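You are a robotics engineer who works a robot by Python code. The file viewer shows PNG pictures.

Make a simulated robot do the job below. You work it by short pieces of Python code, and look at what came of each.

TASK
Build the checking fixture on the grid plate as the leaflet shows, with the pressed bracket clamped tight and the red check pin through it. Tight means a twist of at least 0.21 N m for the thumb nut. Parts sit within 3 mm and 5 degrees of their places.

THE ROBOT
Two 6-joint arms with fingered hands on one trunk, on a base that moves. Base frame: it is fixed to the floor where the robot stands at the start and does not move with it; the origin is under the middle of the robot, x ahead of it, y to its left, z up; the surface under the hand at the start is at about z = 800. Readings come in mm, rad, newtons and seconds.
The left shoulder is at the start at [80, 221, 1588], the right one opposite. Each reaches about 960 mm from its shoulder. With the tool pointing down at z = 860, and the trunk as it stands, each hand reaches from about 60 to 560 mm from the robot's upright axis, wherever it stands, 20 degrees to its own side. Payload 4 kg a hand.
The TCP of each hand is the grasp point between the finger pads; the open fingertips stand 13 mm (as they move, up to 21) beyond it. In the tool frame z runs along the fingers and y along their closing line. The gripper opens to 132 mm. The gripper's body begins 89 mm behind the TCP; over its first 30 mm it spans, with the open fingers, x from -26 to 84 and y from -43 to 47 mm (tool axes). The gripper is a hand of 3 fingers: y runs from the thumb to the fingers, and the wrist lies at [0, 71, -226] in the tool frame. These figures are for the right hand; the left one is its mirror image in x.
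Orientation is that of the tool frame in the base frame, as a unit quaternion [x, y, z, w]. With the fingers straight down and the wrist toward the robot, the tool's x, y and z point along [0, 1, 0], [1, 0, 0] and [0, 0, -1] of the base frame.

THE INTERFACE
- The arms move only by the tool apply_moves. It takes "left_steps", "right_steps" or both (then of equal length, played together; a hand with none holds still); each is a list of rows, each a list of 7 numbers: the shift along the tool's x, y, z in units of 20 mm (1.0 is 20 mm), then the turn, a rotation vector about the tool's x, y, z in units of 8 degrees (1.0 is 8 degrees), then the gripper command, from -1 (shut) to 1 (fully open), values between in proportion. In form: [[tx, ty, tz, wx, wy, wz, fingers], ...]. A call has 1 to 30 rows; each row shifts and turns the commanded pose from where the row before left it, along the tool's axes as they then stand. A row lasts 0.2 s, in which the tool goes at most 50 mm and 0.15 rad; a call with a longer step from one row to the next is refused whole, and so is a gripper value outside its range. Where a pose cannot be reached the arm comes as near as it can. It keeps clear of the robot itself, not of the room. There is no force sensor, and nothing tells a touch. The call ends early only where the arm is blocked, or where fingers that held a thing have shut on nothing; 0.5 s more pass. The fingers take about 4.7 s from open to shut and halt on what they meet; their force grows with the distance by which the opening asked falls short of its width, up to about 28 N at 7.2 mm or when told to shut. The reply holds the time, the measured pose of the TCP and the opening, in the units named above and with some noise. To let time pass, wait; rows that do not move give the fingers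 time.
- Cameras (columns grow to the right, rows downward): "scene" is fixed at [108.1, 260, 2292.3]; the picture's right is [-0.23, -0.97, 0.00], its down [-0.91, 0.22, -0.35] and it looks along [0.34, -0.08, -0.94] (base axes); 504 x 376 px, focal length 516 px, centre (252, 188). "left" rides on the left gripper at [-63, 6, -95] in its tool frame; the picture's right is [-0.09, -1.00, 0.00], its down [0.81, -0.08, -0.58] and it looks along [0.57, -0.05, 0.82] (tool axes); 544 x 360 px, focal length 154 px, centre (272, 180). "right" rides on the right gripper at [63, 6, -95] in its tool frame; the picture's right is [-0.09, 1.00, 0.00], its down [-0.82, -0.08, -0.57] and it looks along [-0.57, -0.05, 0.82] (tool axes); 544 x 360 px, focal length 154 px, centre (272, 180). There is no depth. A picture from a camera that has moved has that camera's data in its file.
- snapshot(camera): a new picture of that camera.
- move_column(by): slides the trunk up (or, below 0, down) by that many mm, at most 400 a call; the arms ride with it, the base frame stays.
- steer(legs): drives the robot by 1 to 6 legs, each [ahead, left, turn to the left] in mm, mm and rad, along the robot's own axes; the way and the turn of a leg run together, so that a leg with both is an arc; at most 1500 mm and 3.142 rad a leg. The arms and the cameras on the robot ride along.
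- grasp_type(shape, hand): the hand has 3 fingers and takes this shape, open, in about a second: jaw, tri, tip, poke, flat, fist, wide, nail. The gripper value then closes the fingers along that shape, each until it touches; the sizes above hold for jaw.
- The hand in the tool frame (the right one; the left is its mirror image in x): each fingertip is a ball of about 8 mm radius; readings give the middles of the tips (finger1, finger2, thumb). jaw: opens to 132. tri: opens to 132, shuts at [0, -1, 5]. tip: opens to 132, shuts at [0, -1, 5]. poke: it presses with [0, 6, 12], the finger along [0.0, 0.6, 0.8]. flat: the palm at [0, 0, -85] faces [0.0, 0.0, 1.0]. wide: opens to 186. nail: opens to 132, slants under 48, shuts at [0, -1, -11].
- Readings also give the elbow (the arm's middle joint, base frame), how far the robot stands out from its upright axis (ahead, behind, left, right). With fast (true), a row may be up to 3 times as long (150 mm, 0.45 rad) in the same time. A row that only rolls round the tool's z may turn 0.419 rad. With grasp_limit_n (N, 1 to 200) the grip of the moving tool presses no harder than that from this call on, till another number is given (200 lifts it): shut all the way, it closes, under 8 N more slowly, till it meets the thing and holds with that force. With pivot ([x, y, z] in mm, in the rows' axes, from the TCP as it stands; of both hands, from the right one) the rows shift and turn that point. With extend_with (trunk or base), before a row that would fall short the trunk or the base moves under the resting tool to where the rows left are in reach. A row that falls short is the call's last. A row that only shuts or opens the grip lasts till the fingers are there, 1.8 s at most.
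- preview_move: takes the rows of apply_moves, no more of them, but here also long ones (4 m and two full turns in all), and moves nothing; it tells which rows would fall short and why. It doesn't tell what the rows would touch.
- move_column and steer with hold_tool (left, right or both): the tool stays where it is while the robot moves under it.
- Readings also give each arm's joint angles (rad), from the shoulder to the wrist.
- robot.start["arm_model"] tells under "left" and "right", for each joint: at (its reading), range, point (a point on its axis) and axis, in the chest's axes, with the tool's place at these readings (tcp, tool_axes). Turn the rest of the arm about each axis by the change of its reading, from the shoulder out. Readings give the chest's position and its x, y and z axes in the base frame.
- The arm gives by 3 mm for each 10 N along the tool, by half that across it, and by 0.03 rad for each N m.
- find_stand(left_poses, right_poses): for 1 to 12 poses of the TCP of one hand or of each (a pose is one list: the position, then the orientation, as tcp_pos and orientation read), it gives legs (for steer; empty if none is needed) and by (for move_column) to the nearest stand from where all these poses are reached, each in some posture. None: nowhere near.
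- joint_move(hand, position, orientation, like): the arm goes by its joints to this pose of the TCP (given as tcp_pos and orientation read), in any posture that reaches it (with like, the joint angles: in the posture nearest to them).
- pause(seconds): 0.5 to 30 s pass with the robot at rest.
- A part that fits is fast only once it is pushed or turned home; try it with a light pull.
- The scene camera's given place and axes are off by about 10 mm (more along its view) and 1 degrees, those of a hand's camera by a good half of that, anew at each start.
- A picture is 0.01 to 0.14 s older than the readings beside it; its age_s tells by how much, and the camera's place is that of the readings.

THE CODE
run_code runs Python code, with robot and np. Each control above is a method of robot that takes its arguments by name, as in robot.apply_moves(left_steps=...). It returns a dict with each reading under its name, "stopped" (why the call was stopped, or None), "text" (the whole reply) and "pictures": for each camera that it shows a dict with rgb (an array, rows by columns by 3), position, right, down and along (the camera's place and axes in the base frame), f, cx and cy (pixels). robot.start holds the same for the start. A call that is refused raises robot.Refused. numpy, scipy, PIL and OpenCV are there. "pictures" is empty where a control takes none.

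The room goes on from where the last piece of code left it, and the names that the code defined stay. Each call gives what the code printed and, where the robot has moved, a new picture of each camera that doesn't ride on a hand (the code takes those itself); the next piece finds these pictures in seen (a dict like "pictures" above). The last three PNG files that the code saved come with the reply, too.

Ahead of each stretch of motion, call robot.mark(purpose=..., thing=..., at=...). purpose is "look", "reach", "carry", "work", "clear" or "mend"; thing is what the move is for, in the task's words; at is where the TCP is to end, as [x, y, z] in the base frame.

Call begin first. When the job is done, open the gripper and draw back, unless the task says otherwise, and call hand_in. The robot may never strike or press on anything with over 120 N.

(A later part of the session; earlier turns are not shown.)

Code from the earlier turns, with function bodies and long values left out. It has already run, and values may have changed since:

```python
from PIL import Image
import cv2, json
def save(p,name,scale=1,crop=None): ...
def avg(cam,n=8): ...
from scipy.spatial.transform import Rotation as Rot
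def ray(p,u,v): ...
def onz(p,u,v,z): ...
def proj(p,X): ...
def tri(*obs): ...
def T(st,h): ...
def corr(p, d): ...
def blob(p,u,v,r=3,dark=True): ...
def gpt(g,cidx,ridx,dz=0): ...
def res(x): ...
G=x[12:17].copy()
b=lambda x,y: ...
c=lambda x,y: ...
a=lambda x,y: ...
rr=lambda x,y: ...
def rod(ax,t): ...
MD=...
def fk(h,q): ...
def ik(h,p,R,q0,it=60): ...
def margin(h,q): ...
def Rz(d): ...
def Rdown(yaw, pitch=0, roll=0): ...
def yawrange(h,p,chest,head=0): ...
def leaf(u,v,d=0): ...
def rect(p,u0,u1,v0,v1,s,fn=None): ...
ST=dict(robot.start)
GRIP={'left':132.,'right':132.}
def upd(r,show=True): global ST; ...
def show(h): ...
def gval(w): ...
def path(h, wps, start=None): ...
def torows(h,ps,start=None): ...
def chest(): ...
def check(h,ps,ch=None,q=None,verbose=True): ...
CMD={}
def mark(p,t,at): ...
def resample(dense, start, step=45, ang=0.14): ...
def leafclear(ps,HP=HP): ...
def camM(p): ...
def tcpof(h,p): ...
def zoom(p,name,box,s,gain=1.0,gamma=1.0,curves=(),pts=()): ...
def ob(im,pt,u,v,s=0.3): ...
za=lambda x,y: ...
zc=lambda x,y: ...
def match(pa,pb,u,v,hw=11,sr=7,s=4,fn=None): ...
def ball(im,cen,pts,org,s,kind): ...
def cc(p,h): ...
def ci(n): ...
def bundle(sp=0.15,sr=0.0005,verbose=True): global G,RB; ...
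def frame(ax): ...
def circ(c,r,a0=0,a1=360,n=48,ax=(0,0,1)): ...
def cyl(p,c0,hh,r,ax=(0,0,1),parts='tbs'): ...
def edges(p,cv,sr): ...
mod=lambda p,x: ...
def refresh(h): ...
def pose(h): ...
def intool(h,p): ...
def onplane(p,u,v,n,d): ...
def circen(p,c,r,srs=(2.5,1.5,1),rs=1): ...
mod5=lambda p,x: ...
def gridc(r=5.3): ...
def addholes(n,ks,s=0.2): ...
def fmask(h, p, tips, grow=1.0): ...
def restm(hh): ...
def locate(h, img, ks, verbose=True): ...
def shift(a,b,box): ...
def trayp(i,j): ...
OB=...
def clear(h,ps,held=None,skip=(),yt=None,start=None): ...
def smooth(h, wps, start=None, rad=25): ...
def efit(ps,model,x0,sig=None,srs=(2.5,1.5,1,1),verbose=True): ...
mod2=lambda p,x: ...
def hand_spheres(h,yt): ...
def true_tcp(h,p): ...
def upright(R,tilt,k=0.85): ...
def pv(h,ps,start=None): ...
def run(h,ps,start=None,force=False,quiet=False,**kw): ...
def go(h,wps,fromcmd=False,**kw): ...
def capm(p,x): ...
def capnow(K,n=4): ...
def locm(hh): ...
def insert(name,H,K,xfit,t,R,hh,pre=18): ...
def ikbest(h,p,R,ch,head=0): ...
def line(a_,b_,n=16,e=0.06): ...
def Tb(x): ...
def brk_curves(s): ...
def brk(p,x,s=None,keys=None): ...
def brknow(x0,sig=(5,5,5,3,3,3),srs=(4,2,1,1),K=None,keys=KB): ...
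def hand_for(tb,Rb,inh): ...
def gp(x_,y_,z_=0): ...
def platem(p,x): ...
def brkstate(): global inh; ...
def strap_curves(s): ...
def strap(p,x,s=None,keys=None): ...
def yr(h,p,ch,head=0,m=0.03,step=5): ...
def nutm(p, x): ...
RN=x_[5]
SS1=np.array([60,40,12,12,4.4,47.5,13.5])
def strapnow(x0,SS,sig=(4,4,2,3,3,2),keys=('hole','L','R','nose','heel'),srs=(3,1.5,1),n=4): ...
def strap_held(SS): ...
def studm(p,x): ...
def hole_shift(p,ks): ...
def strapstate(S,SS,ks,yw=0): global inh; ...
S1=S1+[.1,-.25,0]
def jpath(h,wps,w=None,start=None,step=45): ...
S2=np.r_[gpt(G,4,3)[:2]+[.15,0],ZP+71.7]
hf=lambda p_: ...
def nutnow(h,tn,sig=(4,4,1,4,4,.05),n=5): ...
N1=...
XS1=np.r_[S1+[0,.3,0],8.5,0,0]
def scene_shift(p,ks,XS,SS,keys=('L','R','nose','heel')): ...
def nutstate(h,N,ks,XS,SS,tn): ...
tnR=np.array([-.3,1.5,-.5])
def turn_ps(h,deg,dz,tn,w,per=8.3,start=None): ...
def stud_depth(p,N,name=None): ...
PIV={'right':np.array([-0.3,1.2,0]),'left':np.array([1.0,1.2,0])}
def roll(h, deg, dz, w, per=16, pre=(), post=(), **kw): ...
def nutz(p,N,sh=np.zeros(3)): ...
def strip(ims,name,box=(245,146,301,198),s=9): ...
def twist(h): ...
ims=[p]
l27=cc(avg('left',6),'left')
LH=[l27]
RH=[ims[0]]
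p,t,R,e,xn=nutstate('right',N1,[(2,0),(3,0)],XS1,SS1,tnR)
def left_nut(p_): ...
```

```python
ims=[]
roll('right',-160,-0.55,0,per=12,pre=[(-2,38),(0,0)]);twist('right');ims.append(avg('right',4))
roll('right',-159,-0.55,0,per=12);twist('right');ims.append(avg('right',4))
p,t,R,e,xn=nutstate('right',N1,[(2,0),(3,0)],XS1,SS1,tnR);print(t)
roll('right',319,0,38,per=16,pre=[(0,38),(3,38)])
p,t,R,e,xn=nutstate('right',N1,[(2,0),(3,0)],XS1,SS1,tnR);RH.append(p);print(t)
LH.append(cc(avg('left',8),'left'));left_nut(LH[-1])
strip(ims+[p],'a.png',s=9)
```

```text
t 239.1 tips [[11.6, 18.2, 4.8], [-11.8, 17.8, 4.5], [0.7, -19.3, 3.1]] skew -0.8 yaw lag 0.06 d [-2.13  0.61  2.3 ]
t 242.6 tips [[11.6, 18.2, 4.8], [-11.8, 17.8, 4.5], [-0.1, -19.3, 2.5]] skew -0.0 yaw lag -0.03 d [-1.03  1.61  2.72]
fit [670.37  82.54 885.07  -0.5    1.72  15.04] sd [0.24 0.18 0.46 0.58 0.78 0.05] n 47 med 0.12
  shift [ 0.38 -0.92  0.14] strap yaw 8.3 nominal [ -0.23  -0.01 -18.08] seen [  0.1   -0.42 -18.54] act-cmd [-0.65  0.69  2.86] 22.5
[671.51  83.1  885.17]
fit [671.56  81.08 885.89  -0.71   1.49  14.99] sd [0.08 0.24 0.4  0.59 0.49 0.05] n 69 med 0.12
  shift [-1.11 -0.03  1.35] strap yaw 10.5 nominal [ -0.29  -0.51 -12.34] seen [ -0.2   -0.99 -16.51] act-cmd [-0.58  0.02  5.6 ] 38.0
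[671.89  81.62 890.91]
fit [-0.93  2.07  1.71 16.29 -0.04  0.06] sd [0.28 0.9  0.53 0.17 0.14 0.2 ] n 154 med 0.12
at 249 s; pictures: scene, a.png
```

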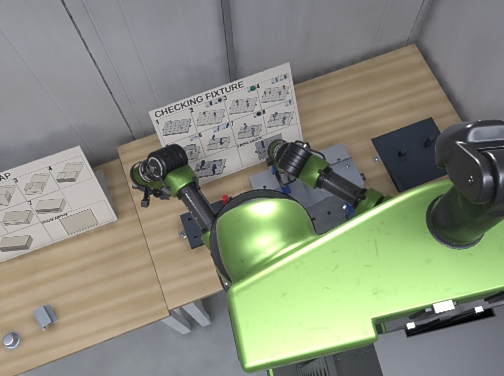

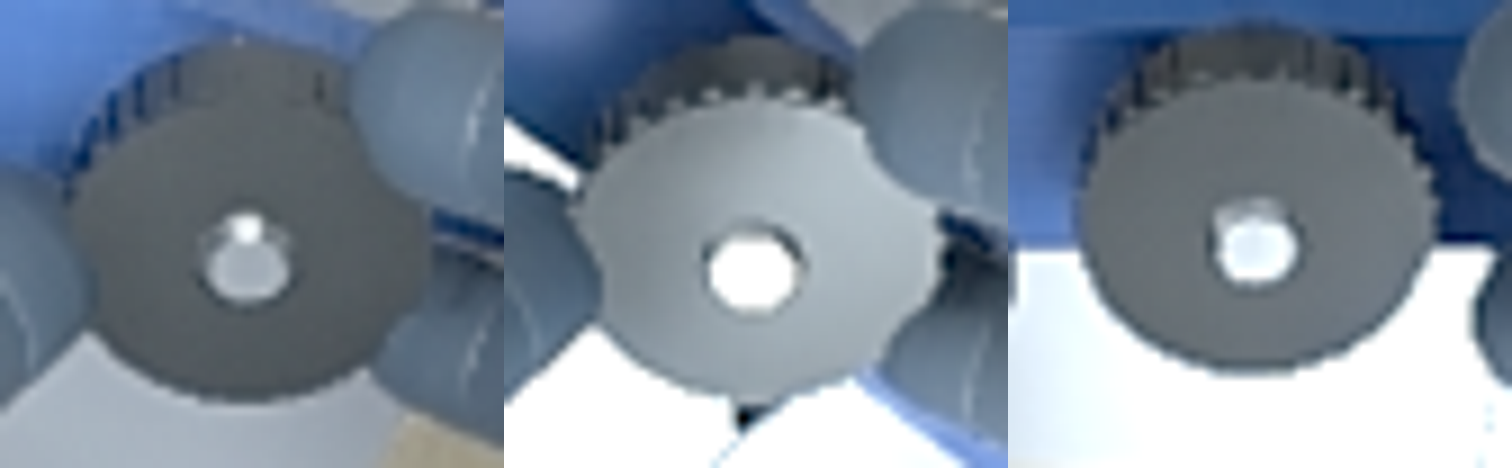

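```python
r=upd(robot.apply_moves(right_steps=[[0,0,4.5/20,0,0,0,gval(38)],[0,0,0,0,0,0,-1]],grasp_limit_n=22));GRIP['right']=0
CMD['right']=(CMD['right'][0]-[0,0,4.5],CMD['right'][1])
twist('right');ims=[avg('right',4)]
p,t,R,e,xn=nutstate('right',N1,[(2,0),(3,0)],XS1,SS1,tnR);print(t)
for i in range(2):
    roll('right',-48.5,-0.1,0,per=10);twist('right');ims.append(avg('right',4))
p,t,R,e,xn=nutstate('right',N1,[(2,0),(3,0),(0,0)],XS1,SS1,tnR);print(t)
strip(ims,'a.png',(225,138,320,200),6)
```

```text
t 250.2 tips [[12.1, 19.1, 4.3], [-11.6, 17.9, 4.0], [0.8, -19.3, 2.8]] skew -0.6 yaw lag 0.02 d [1.3  0.81 4.19]
fit [671.68  82.09 885.57   0.13   0.14  15.05] sd [0.11 0.27 0.44 0.8  0.65 0.05] n 50 med 0.08
  shift [-1.25 -0.45  0.37] strap yaw 8.5 nominal [  0.34  -0.17 -17.88] seen [ -0.23  -0.39 -17.81] act-cmd [0.05 0.36 4.55] 25.4
[672.52  81.96 885.36]
t 251.6 tips [[11.4, 18.1, 4.0], [-11.6, 17.9, 4.0], [0.8, -19.3, 2.8]] skew -0.9 yaw lag 0.17 d [0.28 0.53 3.09]
t 253.9 tips [[11.4, 18.1, 4.0], [-11.6, 17.9, 4.0], [0.8, -19.3, 2.8]] skew -0.9 yaw lag 0.06 d [-0.62 -0.44  3.05]
fit [670.13  81.76 884.56   0.52   0.32  15.05] sd [0.26 0.13 0.44 0.59 1.06 0.05] n 48 med 0.11
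  shift [0.09 0.2  0.95] strap yaw 8.4 nominal [  0.01  -0.39 -18.65] seen [ -0.44  -0.07 -18.23] act-cmd [-0.53 -0.24  4.  ] 25.4
[670.58  80.11 884.61]
at 254 s; pictures: scene, a.png
```

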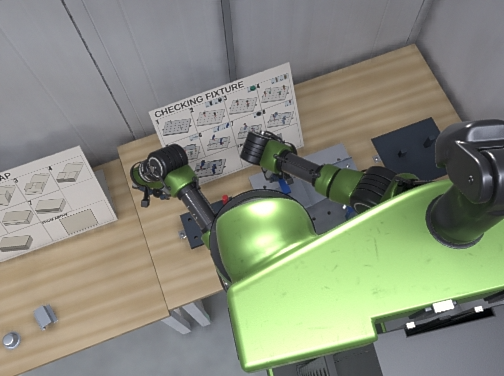

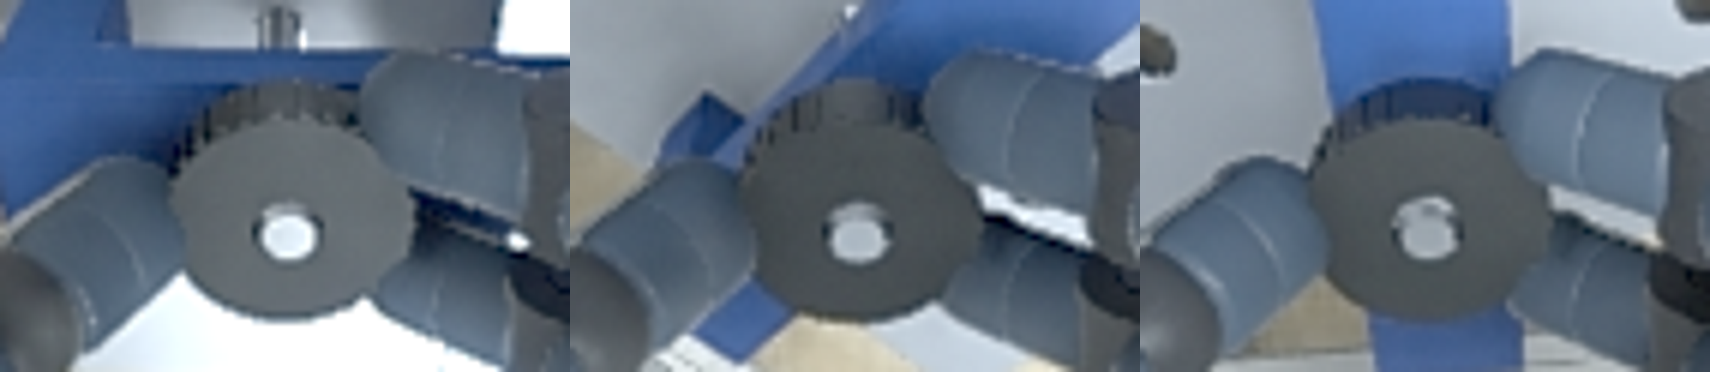

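```python
ims=[]
for i in range(3):
    roll('right',-50,-0.1,0,per=10);twist('right');ims.append(avg('right',4))
    tp=np.array(ST['right_fingertips'])
    if abs(tp[:2,0].mean()-tp[2,0])>2 or abs(tp[0,1]-tp[1,1])>3: break
p,t,R,e,xn=nutstate('right',N1,[(2,0),(3,0),(0,0)],XS1,SS1,tnR);print(t)
strip(ims,'a.png',(225,138,320,200),6)
```

```text
t 255.3 tips [[11.4, 18.1, 4.0], [-11.4, 16.6, 3.9], [0.8, -19.3, 2.8]] skew -0.8 yaw lag 0.01 d [-0.48 -0.4   4.11]
t 256.8 tips [[11.4, 18.1, 4.0], [-11.4, 16.6, 3.9], [0.8, -19.3, 2.8]] skew -0.8 yaw lag 0.21 d [-0.55  1.14  3.87]
t 258.4 tips [[12.0, 17.5, 3.6], [-12.2, 18.9, 5.7], [0.8, -19.3, 2.8]] skew -0.9 yaw lag 0.42 d [1.28 1.85 3.86]
fit [672.22  82.67 885.17  -2.01  -0.17  15.05] sd [0.25 0.19 0.45 0.81 0.8  0.05] n 44 med 0.18
  shift [-1.22  0.01 -0.77] strap yaw 9.7 nominal [  0.84   1.19 -19.85] seen [  0.34   0.65 -19.35] act-cmd [0.06 1.86 3.09] 23.8
[670.79  84.58 883.4 ]
at 258 s; pictures: scene, a.png
```

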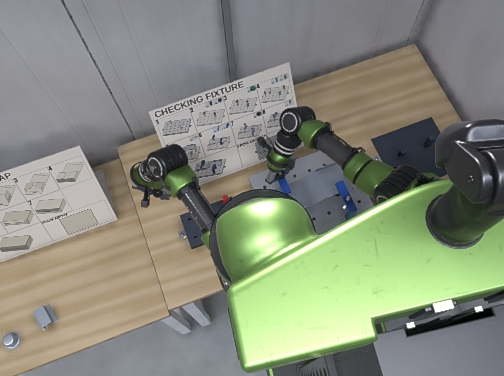

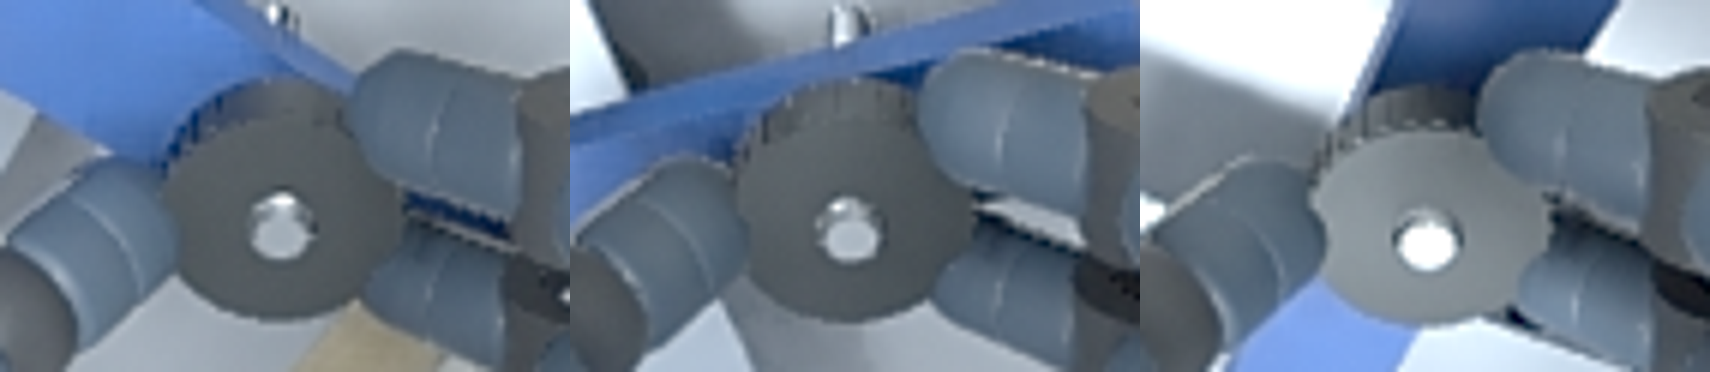

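```python
import inspect
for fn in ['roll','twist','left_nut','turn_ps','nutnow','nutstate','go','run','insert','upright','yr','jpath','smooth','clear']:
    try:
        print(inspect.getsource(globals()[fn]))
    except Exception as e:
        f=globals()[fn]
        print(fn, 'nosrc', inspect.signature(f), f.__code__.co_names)
print(PIV, CMD, GRIP)
show('right'); show('left')
from PIL import Image
a=avg('right',6); b=avg('left',6); s=avg('scene',6)
print(type(a), a.keys() if hasattr(a,'keys') else a.shape)
```

```text
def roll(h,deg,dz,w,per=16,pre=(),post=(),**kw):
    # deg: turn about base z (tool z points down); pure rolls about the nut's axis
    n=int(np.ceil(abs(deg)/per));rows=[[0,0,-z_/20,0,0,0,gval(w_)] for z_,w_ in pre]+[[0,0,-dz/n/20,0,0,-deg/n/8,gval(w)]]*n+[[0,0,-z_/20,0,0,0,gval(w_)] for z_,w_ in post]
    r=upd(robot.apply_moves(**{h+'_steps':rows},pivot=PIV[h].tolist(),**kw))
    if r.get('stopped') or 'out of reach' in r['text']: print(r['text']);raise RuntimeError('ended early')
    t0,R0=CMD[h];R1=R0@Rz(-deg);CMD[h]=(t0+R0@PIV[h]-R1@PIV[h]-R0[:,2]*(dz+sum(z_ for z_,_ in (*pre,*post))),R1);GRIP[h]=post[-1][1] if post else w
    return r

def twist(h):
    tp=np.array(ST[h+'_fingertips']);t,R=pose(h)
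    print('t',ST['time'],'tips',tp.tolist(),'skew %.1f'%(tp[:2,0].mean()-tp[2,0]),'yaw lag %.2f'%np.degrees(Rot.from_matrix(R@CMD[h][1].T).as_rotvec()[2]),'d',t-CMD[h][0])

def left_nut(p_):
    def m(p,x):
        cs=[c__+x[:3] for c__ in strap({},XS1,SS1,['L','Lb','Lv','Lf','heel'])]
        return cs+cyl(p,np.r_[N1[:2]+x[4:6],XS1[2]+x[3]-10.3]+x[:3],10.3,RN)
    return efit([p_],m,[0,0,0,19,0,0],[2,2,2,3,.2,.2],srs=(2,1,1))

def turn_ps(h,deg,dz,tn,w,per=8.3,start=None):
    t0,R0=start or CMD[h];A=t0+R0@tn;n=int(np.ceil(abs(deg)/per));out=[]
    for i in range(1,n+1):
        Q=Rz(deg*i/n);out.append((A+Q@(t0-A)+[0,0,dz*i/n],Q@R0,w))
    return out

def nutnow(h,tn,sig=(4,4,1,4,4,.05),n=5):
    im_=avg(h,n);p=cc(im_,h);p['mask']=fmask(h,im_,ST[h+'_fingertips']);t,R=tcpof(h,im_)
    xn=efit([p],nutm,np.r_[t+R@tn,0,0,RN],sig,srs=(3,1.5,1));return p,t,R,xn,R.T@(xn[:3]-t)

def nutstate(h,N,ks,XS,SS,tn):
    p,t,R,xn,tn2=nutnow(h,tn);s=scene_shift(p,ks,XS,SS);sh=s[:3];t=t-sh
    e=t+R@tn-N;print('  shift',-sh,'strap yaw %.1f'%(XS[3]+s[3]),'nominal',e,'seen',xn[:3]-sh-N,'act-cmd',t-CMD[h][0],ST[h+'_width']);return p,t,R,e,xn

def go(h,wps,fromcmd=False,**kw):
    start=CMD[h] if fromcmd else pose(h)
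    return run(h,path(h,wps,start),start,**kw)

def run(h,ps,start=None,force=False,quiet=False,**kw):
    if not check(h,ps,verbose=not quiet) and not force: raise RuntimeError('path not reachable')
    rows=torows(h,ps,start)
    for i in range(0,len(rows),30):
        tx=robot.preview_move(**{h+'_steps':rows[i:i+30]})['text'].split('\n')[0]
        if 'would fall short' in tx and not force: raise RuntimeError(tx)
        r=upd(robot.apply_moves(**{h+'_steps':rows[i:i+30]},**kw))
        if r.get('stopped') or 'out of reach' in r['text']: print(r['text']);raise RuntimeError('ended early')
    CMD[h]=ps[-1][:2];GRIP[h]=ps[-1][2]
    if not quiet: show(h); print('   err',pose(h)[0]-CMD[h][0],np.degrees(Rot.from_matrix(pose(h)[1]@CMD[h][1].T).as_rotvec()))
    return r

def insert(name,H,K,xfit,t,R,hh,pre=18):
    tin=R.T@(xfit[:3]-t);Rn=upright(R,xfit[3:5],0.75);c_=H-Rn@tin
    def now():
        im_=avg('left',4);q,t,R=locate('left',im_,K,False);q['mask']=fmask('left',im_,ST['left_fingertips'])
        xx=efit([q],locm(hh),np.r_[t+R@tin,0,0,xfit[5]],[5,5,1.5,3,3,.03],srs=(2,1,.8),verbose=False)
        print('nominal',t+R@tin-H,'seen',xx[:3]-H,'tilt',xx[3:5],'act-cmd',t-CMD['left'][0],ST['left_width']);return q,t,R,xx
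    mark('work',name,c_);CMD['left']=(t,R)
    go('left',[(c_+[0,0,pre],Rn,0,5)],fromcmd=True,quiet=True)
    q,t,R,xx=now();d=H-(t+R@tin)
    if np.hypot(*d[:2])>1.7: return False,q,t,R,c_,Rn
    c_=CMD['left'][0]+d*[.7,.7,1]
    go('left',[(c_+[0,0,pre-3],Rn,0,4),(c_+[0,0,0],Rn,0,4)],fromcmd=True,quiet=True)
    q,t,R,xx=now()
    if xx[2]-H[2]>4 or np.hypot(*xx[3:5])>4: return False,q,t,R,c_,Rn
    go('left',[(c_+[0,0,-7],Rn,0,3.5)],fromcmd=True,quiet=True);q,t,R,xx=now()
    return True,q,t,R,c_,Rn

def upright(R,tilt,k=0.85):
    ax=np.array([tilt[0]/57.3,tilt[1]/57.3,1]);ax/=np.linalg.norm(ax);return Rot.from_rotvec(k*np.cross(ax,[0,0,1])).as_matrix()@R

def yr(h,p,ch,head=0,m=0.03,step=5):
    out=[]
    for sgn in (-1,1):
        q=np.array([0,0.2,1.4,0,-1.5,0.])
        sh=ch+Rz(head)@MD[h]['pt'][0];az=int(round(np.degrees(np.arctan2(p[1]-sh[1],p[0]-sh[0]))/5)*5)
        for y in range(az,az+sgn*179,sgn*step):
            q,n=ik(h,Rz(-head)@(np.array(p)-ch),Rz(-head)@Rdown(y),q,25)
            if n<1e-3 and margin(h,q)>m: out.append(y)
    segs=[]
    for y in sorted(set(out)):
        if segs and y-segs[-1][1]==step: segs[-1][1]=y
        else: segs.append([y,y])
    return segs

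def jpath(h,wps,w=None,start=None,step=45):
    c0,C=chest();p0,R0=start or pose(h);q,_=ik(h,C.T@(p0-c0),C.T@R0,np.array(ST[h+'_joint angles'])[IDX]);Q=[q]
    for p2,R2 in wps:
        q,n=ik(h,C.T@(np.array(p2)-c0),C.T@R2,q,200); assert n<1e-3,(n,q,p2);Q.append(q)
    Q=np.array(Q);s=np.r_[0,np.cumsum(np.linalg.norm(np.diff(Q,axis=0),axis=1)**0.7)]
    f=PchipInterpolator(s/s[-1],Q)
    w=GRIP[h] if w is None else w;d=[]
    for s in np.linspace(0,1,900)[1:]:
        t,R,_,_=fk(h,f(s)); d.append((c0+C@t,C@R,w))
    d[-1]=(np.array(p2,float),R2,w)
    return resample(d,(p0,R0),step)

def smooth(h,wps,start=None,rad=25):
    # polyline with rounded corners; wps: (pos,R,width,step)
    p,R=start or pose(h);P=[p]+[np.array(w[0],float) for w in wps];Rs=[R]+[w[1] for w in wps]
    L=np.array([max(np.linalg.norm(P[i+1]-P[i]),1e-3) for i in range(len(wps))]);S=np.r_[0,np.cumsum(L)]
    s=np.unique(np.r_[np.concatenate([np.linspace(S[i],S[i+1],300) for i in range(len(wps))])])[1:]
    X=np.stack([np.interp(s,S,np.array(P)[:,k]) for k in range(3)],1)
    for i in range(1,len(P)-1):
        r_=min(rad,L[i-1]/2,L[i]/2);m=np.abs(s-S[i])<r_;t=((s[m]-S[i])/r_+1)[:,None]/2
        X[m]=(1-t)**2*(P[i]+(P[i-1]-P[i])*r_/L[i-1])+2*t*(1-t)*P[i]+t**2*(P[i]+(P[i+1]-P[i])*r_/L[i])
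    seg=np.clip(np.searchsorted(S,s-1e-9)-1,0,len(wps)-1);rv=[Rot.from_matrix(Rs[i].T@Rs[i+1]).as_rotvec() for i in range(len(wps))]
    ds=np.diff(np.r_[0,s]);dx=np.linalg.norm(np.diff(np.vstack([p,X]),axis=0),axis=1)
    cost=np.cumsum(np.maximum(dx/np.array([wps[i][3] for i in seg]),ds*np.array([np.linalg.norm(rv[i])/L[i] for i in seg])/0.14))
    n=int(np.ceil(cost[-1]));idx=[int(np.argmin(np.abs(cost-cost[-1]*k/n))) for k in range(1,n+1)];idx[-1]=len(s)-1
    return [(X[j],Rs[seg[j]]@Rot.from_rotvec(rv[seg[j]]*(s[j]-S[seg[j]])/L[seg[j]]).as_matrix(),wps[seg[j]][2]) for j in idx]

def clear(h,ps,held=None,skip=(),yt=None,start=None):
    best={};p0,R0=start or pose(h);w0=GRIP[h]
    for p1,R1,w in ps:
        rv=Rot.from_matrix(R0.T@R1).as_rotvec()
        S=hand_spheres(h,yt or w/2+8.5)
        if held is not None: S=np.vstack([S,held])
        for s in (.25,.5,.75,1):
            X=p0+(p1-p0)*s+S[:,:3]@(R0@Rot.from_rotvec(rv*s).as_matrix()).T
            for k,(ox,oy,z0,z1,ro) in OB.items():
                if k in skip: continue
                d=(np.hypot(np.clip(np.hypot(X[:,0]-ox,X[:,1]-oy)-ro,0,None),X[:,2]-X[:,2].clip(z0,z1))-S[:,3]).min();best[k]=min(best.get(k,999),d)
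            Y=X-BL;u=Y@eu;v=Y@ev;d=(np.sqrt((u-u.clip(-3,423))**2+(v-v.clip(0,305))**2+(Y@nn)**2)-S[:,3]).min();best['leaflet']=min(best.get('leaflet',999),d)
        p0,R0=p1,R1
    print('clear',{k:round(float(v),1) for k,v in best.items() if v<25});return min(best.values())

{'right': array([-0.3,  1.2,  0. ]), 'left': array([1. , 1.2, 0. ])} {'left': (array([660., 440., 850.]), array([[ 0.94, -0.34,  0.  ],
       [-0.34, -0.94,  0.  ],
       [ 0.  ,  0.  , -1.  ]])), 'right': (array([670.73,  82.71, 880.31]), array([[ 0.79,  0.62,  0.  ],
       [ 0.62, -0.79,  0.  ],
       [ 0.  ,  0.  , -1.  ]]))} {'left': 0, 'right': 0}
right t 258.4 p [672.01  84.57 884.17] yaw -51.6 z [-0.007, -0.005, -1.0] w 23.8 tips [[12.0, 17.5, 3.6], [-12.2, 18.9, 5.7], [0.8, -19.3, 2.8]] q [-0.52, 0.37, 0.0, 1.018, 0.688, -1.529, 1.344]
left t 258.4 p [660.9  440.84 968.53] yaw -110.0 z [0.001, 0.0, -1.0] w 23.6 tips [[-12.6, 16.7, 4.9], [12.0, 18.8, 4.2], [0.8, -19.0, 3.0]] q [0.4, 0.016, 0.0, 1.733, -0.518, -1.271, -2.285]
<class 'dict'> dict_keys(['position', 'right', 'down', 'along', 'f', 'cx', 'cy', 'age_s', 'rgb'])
at 258 s; pictures: none, as the robot has not moved
```

```python
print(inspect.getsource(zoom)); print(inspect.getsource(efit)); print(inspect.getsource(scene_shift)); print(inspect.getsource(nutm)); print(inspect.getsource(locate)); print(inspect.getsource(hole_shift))
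Image.fromarray(a['rgb'].astype(np.uint8)).resize((1088,720),Image.LANCZOS).save('r.png')
Image.fromarray(b['rgb'].astype(np.uint8)).resize((1088,720),Image.LANCZOS).save('l.png')
Image.fromarray(s['rgb'].astype(np.uint8)).resize((1008,752),Image.LANCZOS).save('s.png')
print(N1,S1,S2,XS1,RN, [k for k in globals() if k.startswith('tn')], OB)
```

```text
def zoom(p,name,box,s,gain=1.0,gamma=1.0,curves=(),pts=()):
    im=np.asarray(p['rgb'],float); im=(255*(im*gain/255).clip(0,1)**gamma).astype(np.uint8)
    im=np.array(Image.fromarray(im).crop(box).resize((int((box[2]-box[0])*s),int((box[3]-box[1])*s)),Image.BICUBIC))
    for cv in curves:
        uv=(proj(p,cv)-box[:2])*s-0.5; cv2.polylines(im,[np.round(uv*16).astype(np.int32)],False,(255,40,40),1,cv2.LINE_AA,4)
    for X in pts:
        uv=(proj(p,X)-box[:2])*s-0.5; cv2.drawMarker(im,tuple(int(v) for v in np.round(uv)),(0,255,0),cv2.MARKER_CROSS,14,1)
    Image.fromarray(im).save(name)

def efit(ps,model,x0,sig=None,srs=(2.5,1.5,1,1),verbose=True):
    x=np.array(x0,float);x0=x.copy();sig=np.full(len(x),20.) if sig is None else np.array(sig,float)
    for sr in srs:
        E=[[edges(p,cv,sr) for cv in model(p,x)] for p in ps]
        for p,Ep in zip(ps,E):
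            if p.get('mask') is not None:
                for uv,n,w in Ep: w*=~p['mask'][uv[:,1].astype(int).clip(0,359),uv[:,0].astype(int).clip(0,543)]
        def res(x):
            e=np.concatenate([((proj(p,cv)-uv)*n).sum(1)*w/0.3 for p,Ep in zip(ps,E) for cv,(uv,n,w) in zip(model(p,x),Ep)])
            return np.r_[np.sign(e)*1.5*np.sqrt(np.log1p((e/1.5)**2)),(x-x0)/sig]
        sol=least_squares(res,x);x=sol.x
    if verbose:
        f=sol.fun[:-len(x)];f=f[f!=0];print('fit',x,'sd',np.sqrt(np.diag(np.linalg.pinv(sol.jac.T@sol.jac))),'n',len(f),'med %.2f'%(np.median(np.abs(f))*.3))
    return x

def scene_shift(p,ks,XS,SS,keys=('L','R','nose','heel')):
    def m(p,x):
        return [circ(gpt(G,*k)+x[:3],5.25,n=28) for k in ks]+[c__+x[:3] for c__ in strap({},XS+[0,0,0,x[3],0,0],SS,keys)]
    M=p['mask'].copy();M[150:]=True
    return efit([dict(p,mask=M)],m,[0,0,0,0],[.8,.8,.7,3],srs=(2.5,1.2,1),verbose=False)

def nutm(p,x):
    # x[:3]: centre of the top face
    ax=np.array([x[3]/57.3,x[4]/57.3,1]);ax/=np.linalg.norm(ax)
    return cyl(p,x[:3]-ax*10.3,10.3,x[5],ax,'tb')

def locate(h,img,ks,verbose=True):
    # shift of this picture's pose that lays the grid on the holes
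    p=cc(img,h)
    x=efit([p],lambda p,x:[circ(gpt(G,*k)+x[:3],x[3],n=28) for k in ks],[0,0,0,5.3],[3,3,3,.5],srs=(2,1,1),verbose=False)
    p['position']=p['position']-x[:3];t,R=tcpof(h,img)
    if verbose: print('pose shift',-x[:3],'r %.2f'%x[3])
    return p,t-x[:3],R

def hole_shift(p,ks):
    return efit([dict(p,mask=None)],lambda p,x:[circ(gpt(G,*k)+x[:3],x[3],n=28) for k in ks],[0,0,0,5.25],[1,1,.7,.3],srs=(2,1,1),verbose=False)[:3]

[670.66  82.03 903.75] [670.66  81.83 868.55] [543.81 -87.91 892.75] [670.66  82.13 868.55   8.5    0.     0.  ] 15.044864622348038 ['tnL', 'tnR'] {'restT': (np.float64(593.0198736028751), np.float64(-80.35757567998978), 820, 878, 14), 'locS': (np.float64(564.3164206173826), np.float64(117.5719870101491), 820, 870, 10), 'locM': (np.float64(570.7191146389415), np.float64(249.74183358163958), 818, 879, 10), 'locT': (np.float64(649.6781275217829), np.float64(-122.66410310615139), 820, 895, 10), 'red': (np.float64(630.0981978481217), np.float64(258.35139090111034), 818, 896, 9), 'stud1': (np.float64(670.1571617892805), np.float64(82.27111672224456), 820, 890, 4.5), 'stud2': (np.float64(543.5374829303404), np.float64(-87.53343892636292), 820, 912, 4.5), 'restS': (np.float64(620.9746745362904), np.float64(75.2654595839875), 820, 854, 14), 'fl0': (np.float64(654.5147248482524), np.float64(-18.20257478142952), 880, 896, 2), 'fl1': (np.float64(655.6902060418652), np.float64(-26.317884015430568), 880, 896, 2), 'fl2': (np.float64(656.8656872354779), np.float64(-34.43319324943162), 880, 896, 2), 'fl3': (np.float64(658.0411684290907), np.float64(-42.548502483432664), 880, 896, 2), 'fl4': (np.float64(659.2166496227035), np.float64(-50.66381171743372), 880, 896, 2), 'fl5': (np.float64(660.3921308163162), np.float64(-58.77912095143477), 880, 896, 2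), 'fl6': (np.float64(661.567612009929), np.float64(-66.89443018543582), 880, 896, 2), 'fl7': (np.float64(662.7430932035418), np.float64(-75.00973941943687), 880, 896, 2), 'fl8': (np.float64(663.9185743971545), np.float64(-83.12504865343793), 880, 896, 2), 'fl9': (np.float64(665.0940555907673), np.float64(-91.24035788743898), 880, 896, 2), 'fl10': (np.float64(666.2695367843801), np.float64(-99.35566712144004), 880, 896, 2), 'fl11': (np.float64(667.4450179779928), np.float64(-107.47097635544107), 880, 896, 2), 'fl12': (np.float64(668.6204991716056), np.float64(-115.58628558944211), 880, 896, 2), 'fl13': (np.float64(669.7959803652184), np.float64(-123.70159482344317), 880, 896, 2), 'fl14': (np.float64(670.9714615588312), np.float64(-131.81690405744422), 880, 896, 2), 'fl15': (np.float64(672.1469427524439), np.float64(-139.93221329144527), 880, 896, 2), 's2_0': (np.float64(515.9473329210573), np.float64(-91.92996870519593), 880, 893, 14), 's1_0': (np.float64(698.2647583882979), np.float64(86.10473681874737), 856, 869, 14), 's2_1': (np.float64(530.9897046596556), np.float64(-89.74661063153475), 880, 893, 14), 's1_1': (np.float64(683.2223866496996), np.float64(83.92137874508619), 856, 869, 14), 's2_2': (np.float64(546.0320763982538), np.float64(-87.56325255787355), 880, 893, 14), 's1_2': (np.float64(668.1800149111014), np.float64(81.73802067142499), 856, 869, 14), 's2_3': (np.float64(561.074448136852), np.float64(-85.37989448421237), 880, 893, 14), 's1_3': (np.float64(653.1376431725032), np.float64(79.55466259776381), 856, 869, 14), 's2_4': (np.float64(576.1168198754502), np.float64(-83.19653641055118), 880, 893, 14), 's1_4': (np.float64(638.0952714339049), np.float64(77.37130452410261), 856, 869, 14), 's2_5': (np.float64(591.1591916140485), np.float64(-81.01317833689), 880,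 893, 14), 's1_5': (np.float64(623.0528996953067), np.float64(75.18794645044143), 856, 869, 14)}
at 258 s; pictures: r.png, l.png, s.png
```

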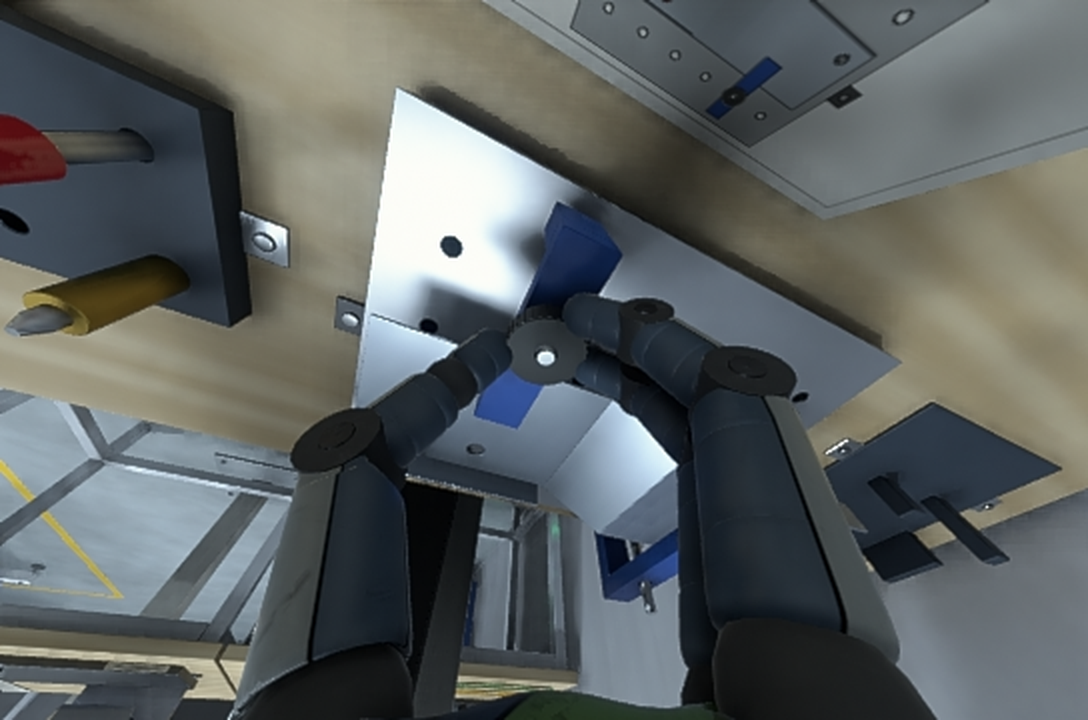

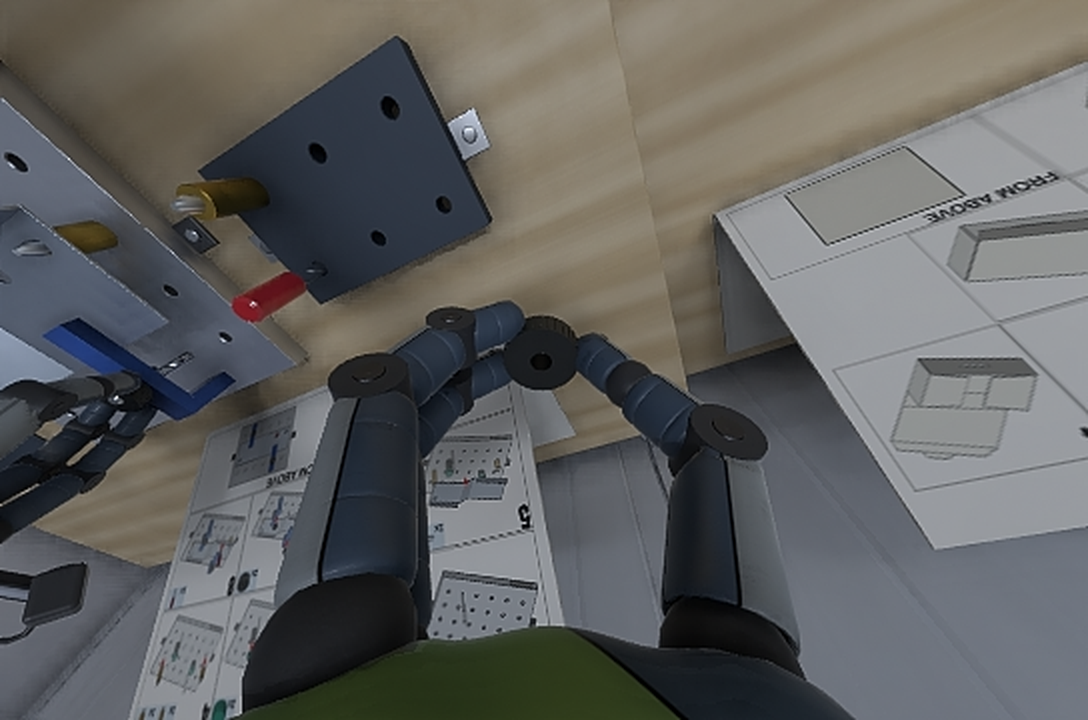

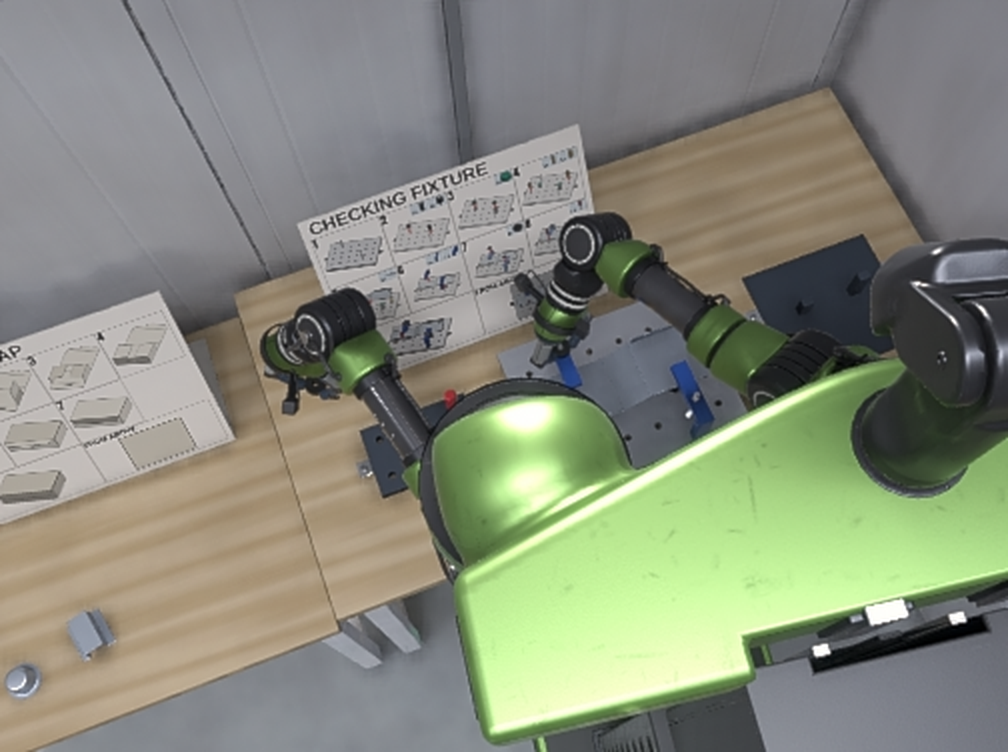

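```python
a=avg('right',16);pa=cc(a,'right')
zoom(pa,'z.png',(235,140,315,205),12,gain=1.5,gamma=0.6)
twist('right')
```

```text
t 258.4 tips [[12.0, 17.5, 3.6], [-12.2, 18.9, 5.7], [0.8, -19.3, 2.8]] skew -0.9 yaw lag 0.42 d [1.28 1.85 3.86]
at 258 s; pictures: z.png
```

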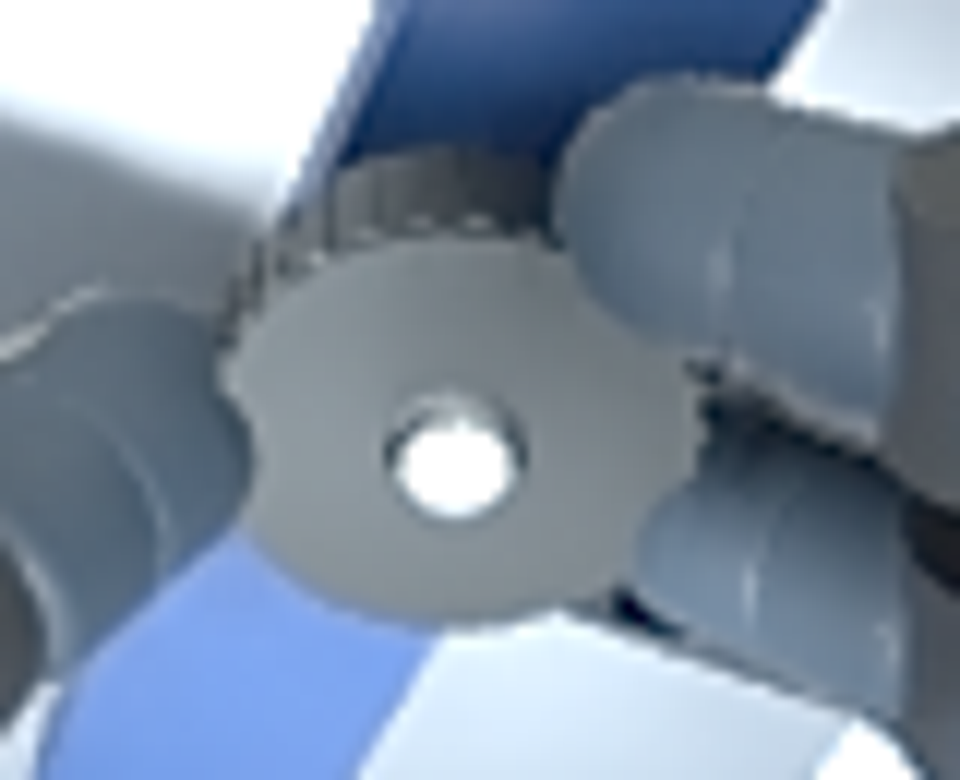

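```python
mark('work','thumb nut',pose('right')[0])
def ring(p,c,r=14.6,dz=-1.0,a0=-70,a1=70):
    # unwrapped strip of the knurl, angle measured from the direction to the camera
    az=np.arctan2(*(p['position']-c)[1::-1]);A=az+np.radians(np.linspace(a0,a1,700));Z=np.linspace(2,-11,130)
    X=np.stack([c[0]+r*np.cos(A)[None]+0*Z[:,None],c[1]+r*np.sin(A)[None]+0*Z[:,None],c[2]+Z[:,None]+0*A[None]],-1)
    uv=(proj(p,X.reshape(-1,3))-0.5).reshape(130,700,2).astype(np.float32)
    im=cv2.remap(np.asarray(p['rgb'],np.float32),uv[...,0],uv[...,1],cv2.INTER_CUBIC)
    return (255*(im*2.0/255).clip(0,1)**0.7).astype(np.uint8),np.degrees(az)
K0=[pa]
roll('right',-22.5,0,0,per=7.5,pre=[(0,0)],grasp_limit_n=200);twist('right');show('right')
K0.append(cc(avg('right',16),'right'))
def tiles(ps,name,box=(240,145,310,200),s=9,gain=1.8,gamma=.65,cols=2):
    T=[np.array(Image.fromarray((255*(np.asarray(p['rgb'],float)*gain/255).clip(0,1)**gamma).astype(np.uint8)).crop(box).resize(((box[2]-box[0])*s,(box[3]-box[1])*s),Image.BICUBIC)) for p in ps]
    while len(T)%cols: T.append(T[0]*0)
    Image.fromarray(np.vstack([np.hstack(T[i:i+cols]) for i in range(0,len(T),cols)])).save(name)
tiles(K0,'k.png',cols=1)
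```

```text
t 259.8 tips [[11.6, 12.8, 2.7], [-12.4, 20.0, 5.5], [0.2, -18.1, 1.8]] skew -0.6 yaw lag 0.27 d [2.86 2.39 4.84]
right t 259.8 p [674.06  85.21 885.15] yaw -74.2 z [0.0, -0.006, -1.0] w 23.3 tips [[11.6, 12.8, 2.7], [-12.4, 20.0, 5.5], [0.2, -18.1, 1.8]] q [-0.522, 0.284, 0.0, 1.148, 0.698, -1.304, 1.67]
at 260 s; pictures: scene, k.png
```

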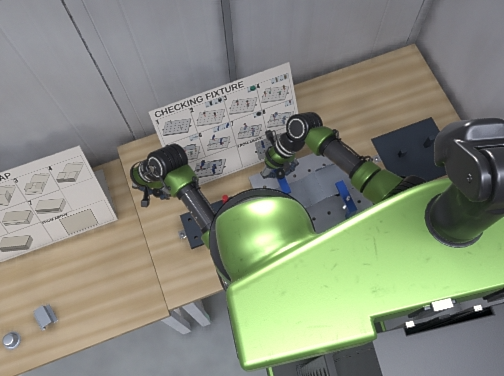

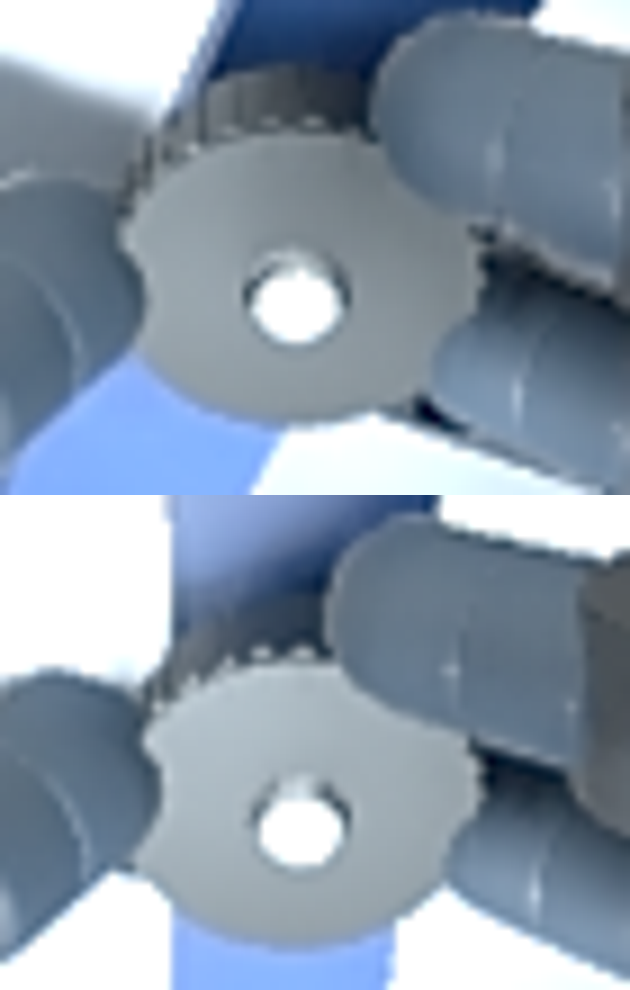

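```python
roll('right',-6,0,0,per=6);twist('right');show('right')
K0.append(cc(avg('right',16),'right'))
tiles(K0[1:],'k.png',cols=1)
```

```text
t 260.7 tips [[11.6, 12.8, 2.7], [-11.8, 20.9, 4.8], [0.2, -18.1, 1.8]] skew -0.3 yaw lag 0.21 d [4.26 2.83 3.5 ]
right t 260.7 p [675.59  85.65 883.81] yaw -80.3 z [0.003, -0.001, -1.0] w 23.8 tips [[11.6, 12.8, 2.7], [-11.8, 20.9, 4.8], [0.2, -18.1, 1.8]] q [-0.525, 0.26, 0.0, 1.183, 0.686, -1.241, 1.763]
at 261 s; pictures: scene, k.png
```

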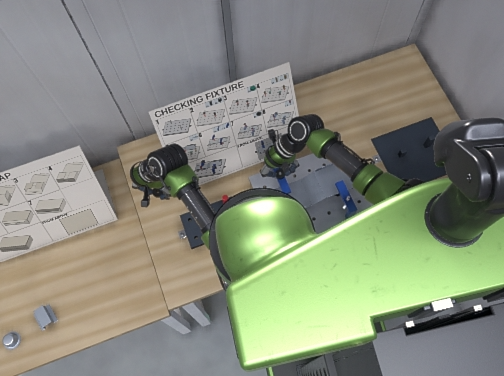

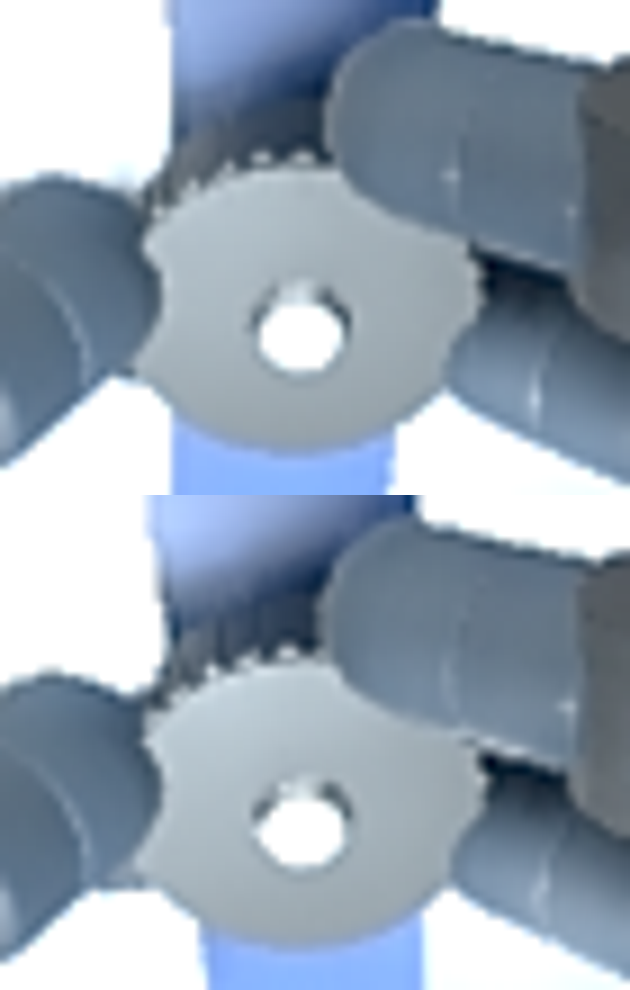

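```python
c0,C=chest();print(c0)
PH=gpt(G,1,2);PT=trayp(1,2);print(PH,PT)
for dx in (0,-60,-100,-130,-160):
  for dy in (0,):
    for dz in (-40,0,35):
        ch=c0+[dx,dy,dz]
        print(dx,dy,dz,'L',[yr('left',np.r_[S2[:2],z],ch,step=10) for z in (908,945)],'R',[yr('right',np.r_[S2[:2],z],ch,step=10) for z in (912,)],'pin',yr('left',np.r_[PT[:2],885],ch,step=10),yr('left',np.r_[PH[:2],900],ch,step=10))
```

```text
[ 202.5    2.8 1546.8]
[571.59  67.72 820.45] [630.1  258.35]
0 0 -40 L [[[-220, -120], [20, 120]], [[-220, -130], [30, 120]]] R [[[-145, -55], [105, 195]]] pin [[-165, -65], [75, 175]] [[-200, -100], [50, 140]]
0 0 0 L [[[-220, -110], [10, 120]], [[-220, -120], [20, 120]]] R [[[-145, -45], [95, 195]]] pin [[-165, -55], [65, 175]] [[-200, -90], [40, 140]]
0 0 35 L [[[-220, -90], [-10, 120]], [[-220, -110], [10, 120]]] R [[[-145, -35], [85, 195]]] pin [[-165, -35], [45, 175]] [[-200, -80], [20, 140]]
-60 0 -40 L [[[-215, -115], [25, 125]], [[-215, -125], [35, 125]]] R [[[-150, -60], [100, 190]]] pin [[-165, -65], [75, 175]] [[-195, -95], [45, 145]]
-60 0 0 L [[[-215, -95], [5, 125]], [[-215, -115], [25, 125]]] R [[[-150, -40], [90, 190]]] pin [[-165, -45], [55, 175]] [[-195, -85], [35, 145]]
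-60 0 35 L [[[-215, -65], [-25, 125]], [[-215, -95], [5, 125]]] R [[[-150, -30], [80, 190]]] pin [[-165, 175]] [[-195, -65], [25, 145]]
-100 0 -40 L [[[-210, -100], [20, 130]], [[-210, -110], [30, 130]]] R [[[-150, -60], [90, 190]]] pin [[-165, -55], [65, 175]] [[-190, -90], [50, 150]]
-100 0 0 L [[[-210, -80], [0, 130]], [[-210, -100], [20, 130]]] R [[[-150, -40], [80, 190]]] pin [[-165, -35], [35, 175]] [[-190, -80], [30, 150]]
-100 0 35 L [[[-210, 130]], [[-210, -80], [0, 130]]] R [[[-150, -30], [70, 190]]] pin [[-165, 175]] [[-190, -50], [10, 150]]
-130 0 -40 L [[[-210, -90], [20, 130]], [[-210, -110], [30, 130]]] R [[[-150, -50], [90, 190]]] pin [[-165, -45], [55, 175]] [[-190, -80], [40, 150]]
-130 0 0 L [[[-210, 130]], [[-210, -90], [20, 130]]] R [[[-150, -40], [80, 190]]] pin [[-165, 175]] [[-190, -70], [30, 150]]
-130 0 35 L [[], [[-210, 130]]] R [[[-150, -30], [60, 190]]] pin [] [[-190, 150]]
-160 0 -40 L [[[-205, -75], [5, 135]], [[-205, -105], [25, 135]]] R [[[-155, -55], [85, 185]]] pin [[-165, -25], [25, 175]] [[-190, -80], [40, 150]]
-160 0 0 L [[[-65, -65], [-5, 135]], [[-205, -75], [5, 135]]] R [[[-155, -35], [75, 185]]] pin [[-165, -35]] [[-190, -50], [10, 150]]
-160 0 35 L [[], [[-65, -65], [-5, 135]]] R [[[-155, -15], [45, 185]]] pin [[-65, -65]] [[-190, 150]]
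at 261 s; pictures: none, as the robot has not moved
```

```python
PR=np.array([690,-290,935.]);RR=Rdown(-130)
mark('clear','thumb nut',PR)
roll_rows=[[0,0,0,0,0,0,gval(42)]]
upd(robot.apply_moves(right_steps=[[0,0,-2/20,0,0,0,gval(42)],[0,0,0,0,0,0,gval(42)]]));GRIP['right']=42
CMD['right']=(CMD['right'][0]+[0,0,2],CMD['right'][1])
twist('right');show('right')
im_=avg('right',16);K0.append(cc(im_,'right'))
tiles(K0[2:],'k.png',cols=1)
zoom(K0[-1],'r.png',(100,30,450,330),3,gain=1.0,gamma=0.8,curves=strap({},XS1,SS1,('L','R','nose','heel'))+[circ(gpt(G,i,j),5.25) for i in range(6) for j in range(4)])
for dx,dz in ((-105,26),(-117,26),(-105,32),(-95,36),(-125,15),(-115,20)):
    ch=c0+[dx,dy,dz];out=[]
    for z in (906,914):
        q=np.array([0,0.2,1.4,0,-1.5,0.]);sh=ch+MD['left']['pt'][0];az=np.degrees(np.arctan2(S2[1]-sh[1],S2[0]-sh[0]))
        q,n=ik('left',np.r_[S2[:2],z]-ch,Rdown(az),q,60);out.append((q[[2,4]].round(2).tolist(),round(n,4),round(margin('left',q),3)))
    print(dx,dz,az,out)
print(MD['left'].keys(), [MD['left'][k] for k in MD['left'] if 'r' in k[:1] or k in('lo','hi')])
```

```text
t 262.3 tips [[12.3, 29.2, 5.1], [-13.3, 28.9, 4.9], [-0.1, -29.6, 3.5]] skew -0.4 yaw lag -0.16 d [2.01 0.34 4.79]
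right t 262.3 p [673.35  83.16 887.1 ] yaw -80.7 z [-0.001, -0.005, -1.0] w 42.0 tips [[12.3, 29.2, 5.1], [-13.3, 28.9, 4.9], [-0.1, -29.6, 3.5]] q [-0.527, 0.253, 0.0, 1.196, 0.682, -1.244, 1.777]
-105 26 -39.78001360896605 [([0.58, -1.9], np.float64(0.0), np.float64(0.11)), ([0.64, -1.94], np.float64(0.0), np.float64(0.065))]
-117 26 -38.88850127711673 [([0.44, -1.83], np.float64(0.0), np.float64(0.174)), ([0.54, -1.89], np.float64(0.0), np.float64(0.113))]
-105 32 -39.78001360896605 [([0.51, -1.86], np.float64(0.0), np.float64(0.15)), ([0.59, -1.91], np.float64(0.0), np.float64(0.098))]
-95 36 -40.54931636701414 [([0.57, -1.88], np.float64(0.0), np.float64(0.131)), ([0.64, -1.92], np.float64(0.0), np.float64(0.084))]
-125 15 -38.31264830100322 [([0.48, -1.87], np.float64(0.0), np.float64(0.136)), ([0.56, -1.93], np.float64(0.0), np.float64(0.082))]
-115 20 -39.03474707101836 [([0.54, -1.89], np.float64(0.0), np.float64(0.117)), ([0.61, -1.94], np.float64(0.0), np.float64(0.069))]
dict_keys(['at', 'rg', 'pt', 'ax', 'tcp', 'R']) [array([[-1.87,  1.87],
       [-1.15,  2.16],
       [ 0.03,  2.57],
       [-2.86,  2.86],
       [-2.01,  2.01],
       [-3.  ,  3.  ]])]
at 262 s; pictures: scene, k.png, r.png
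```

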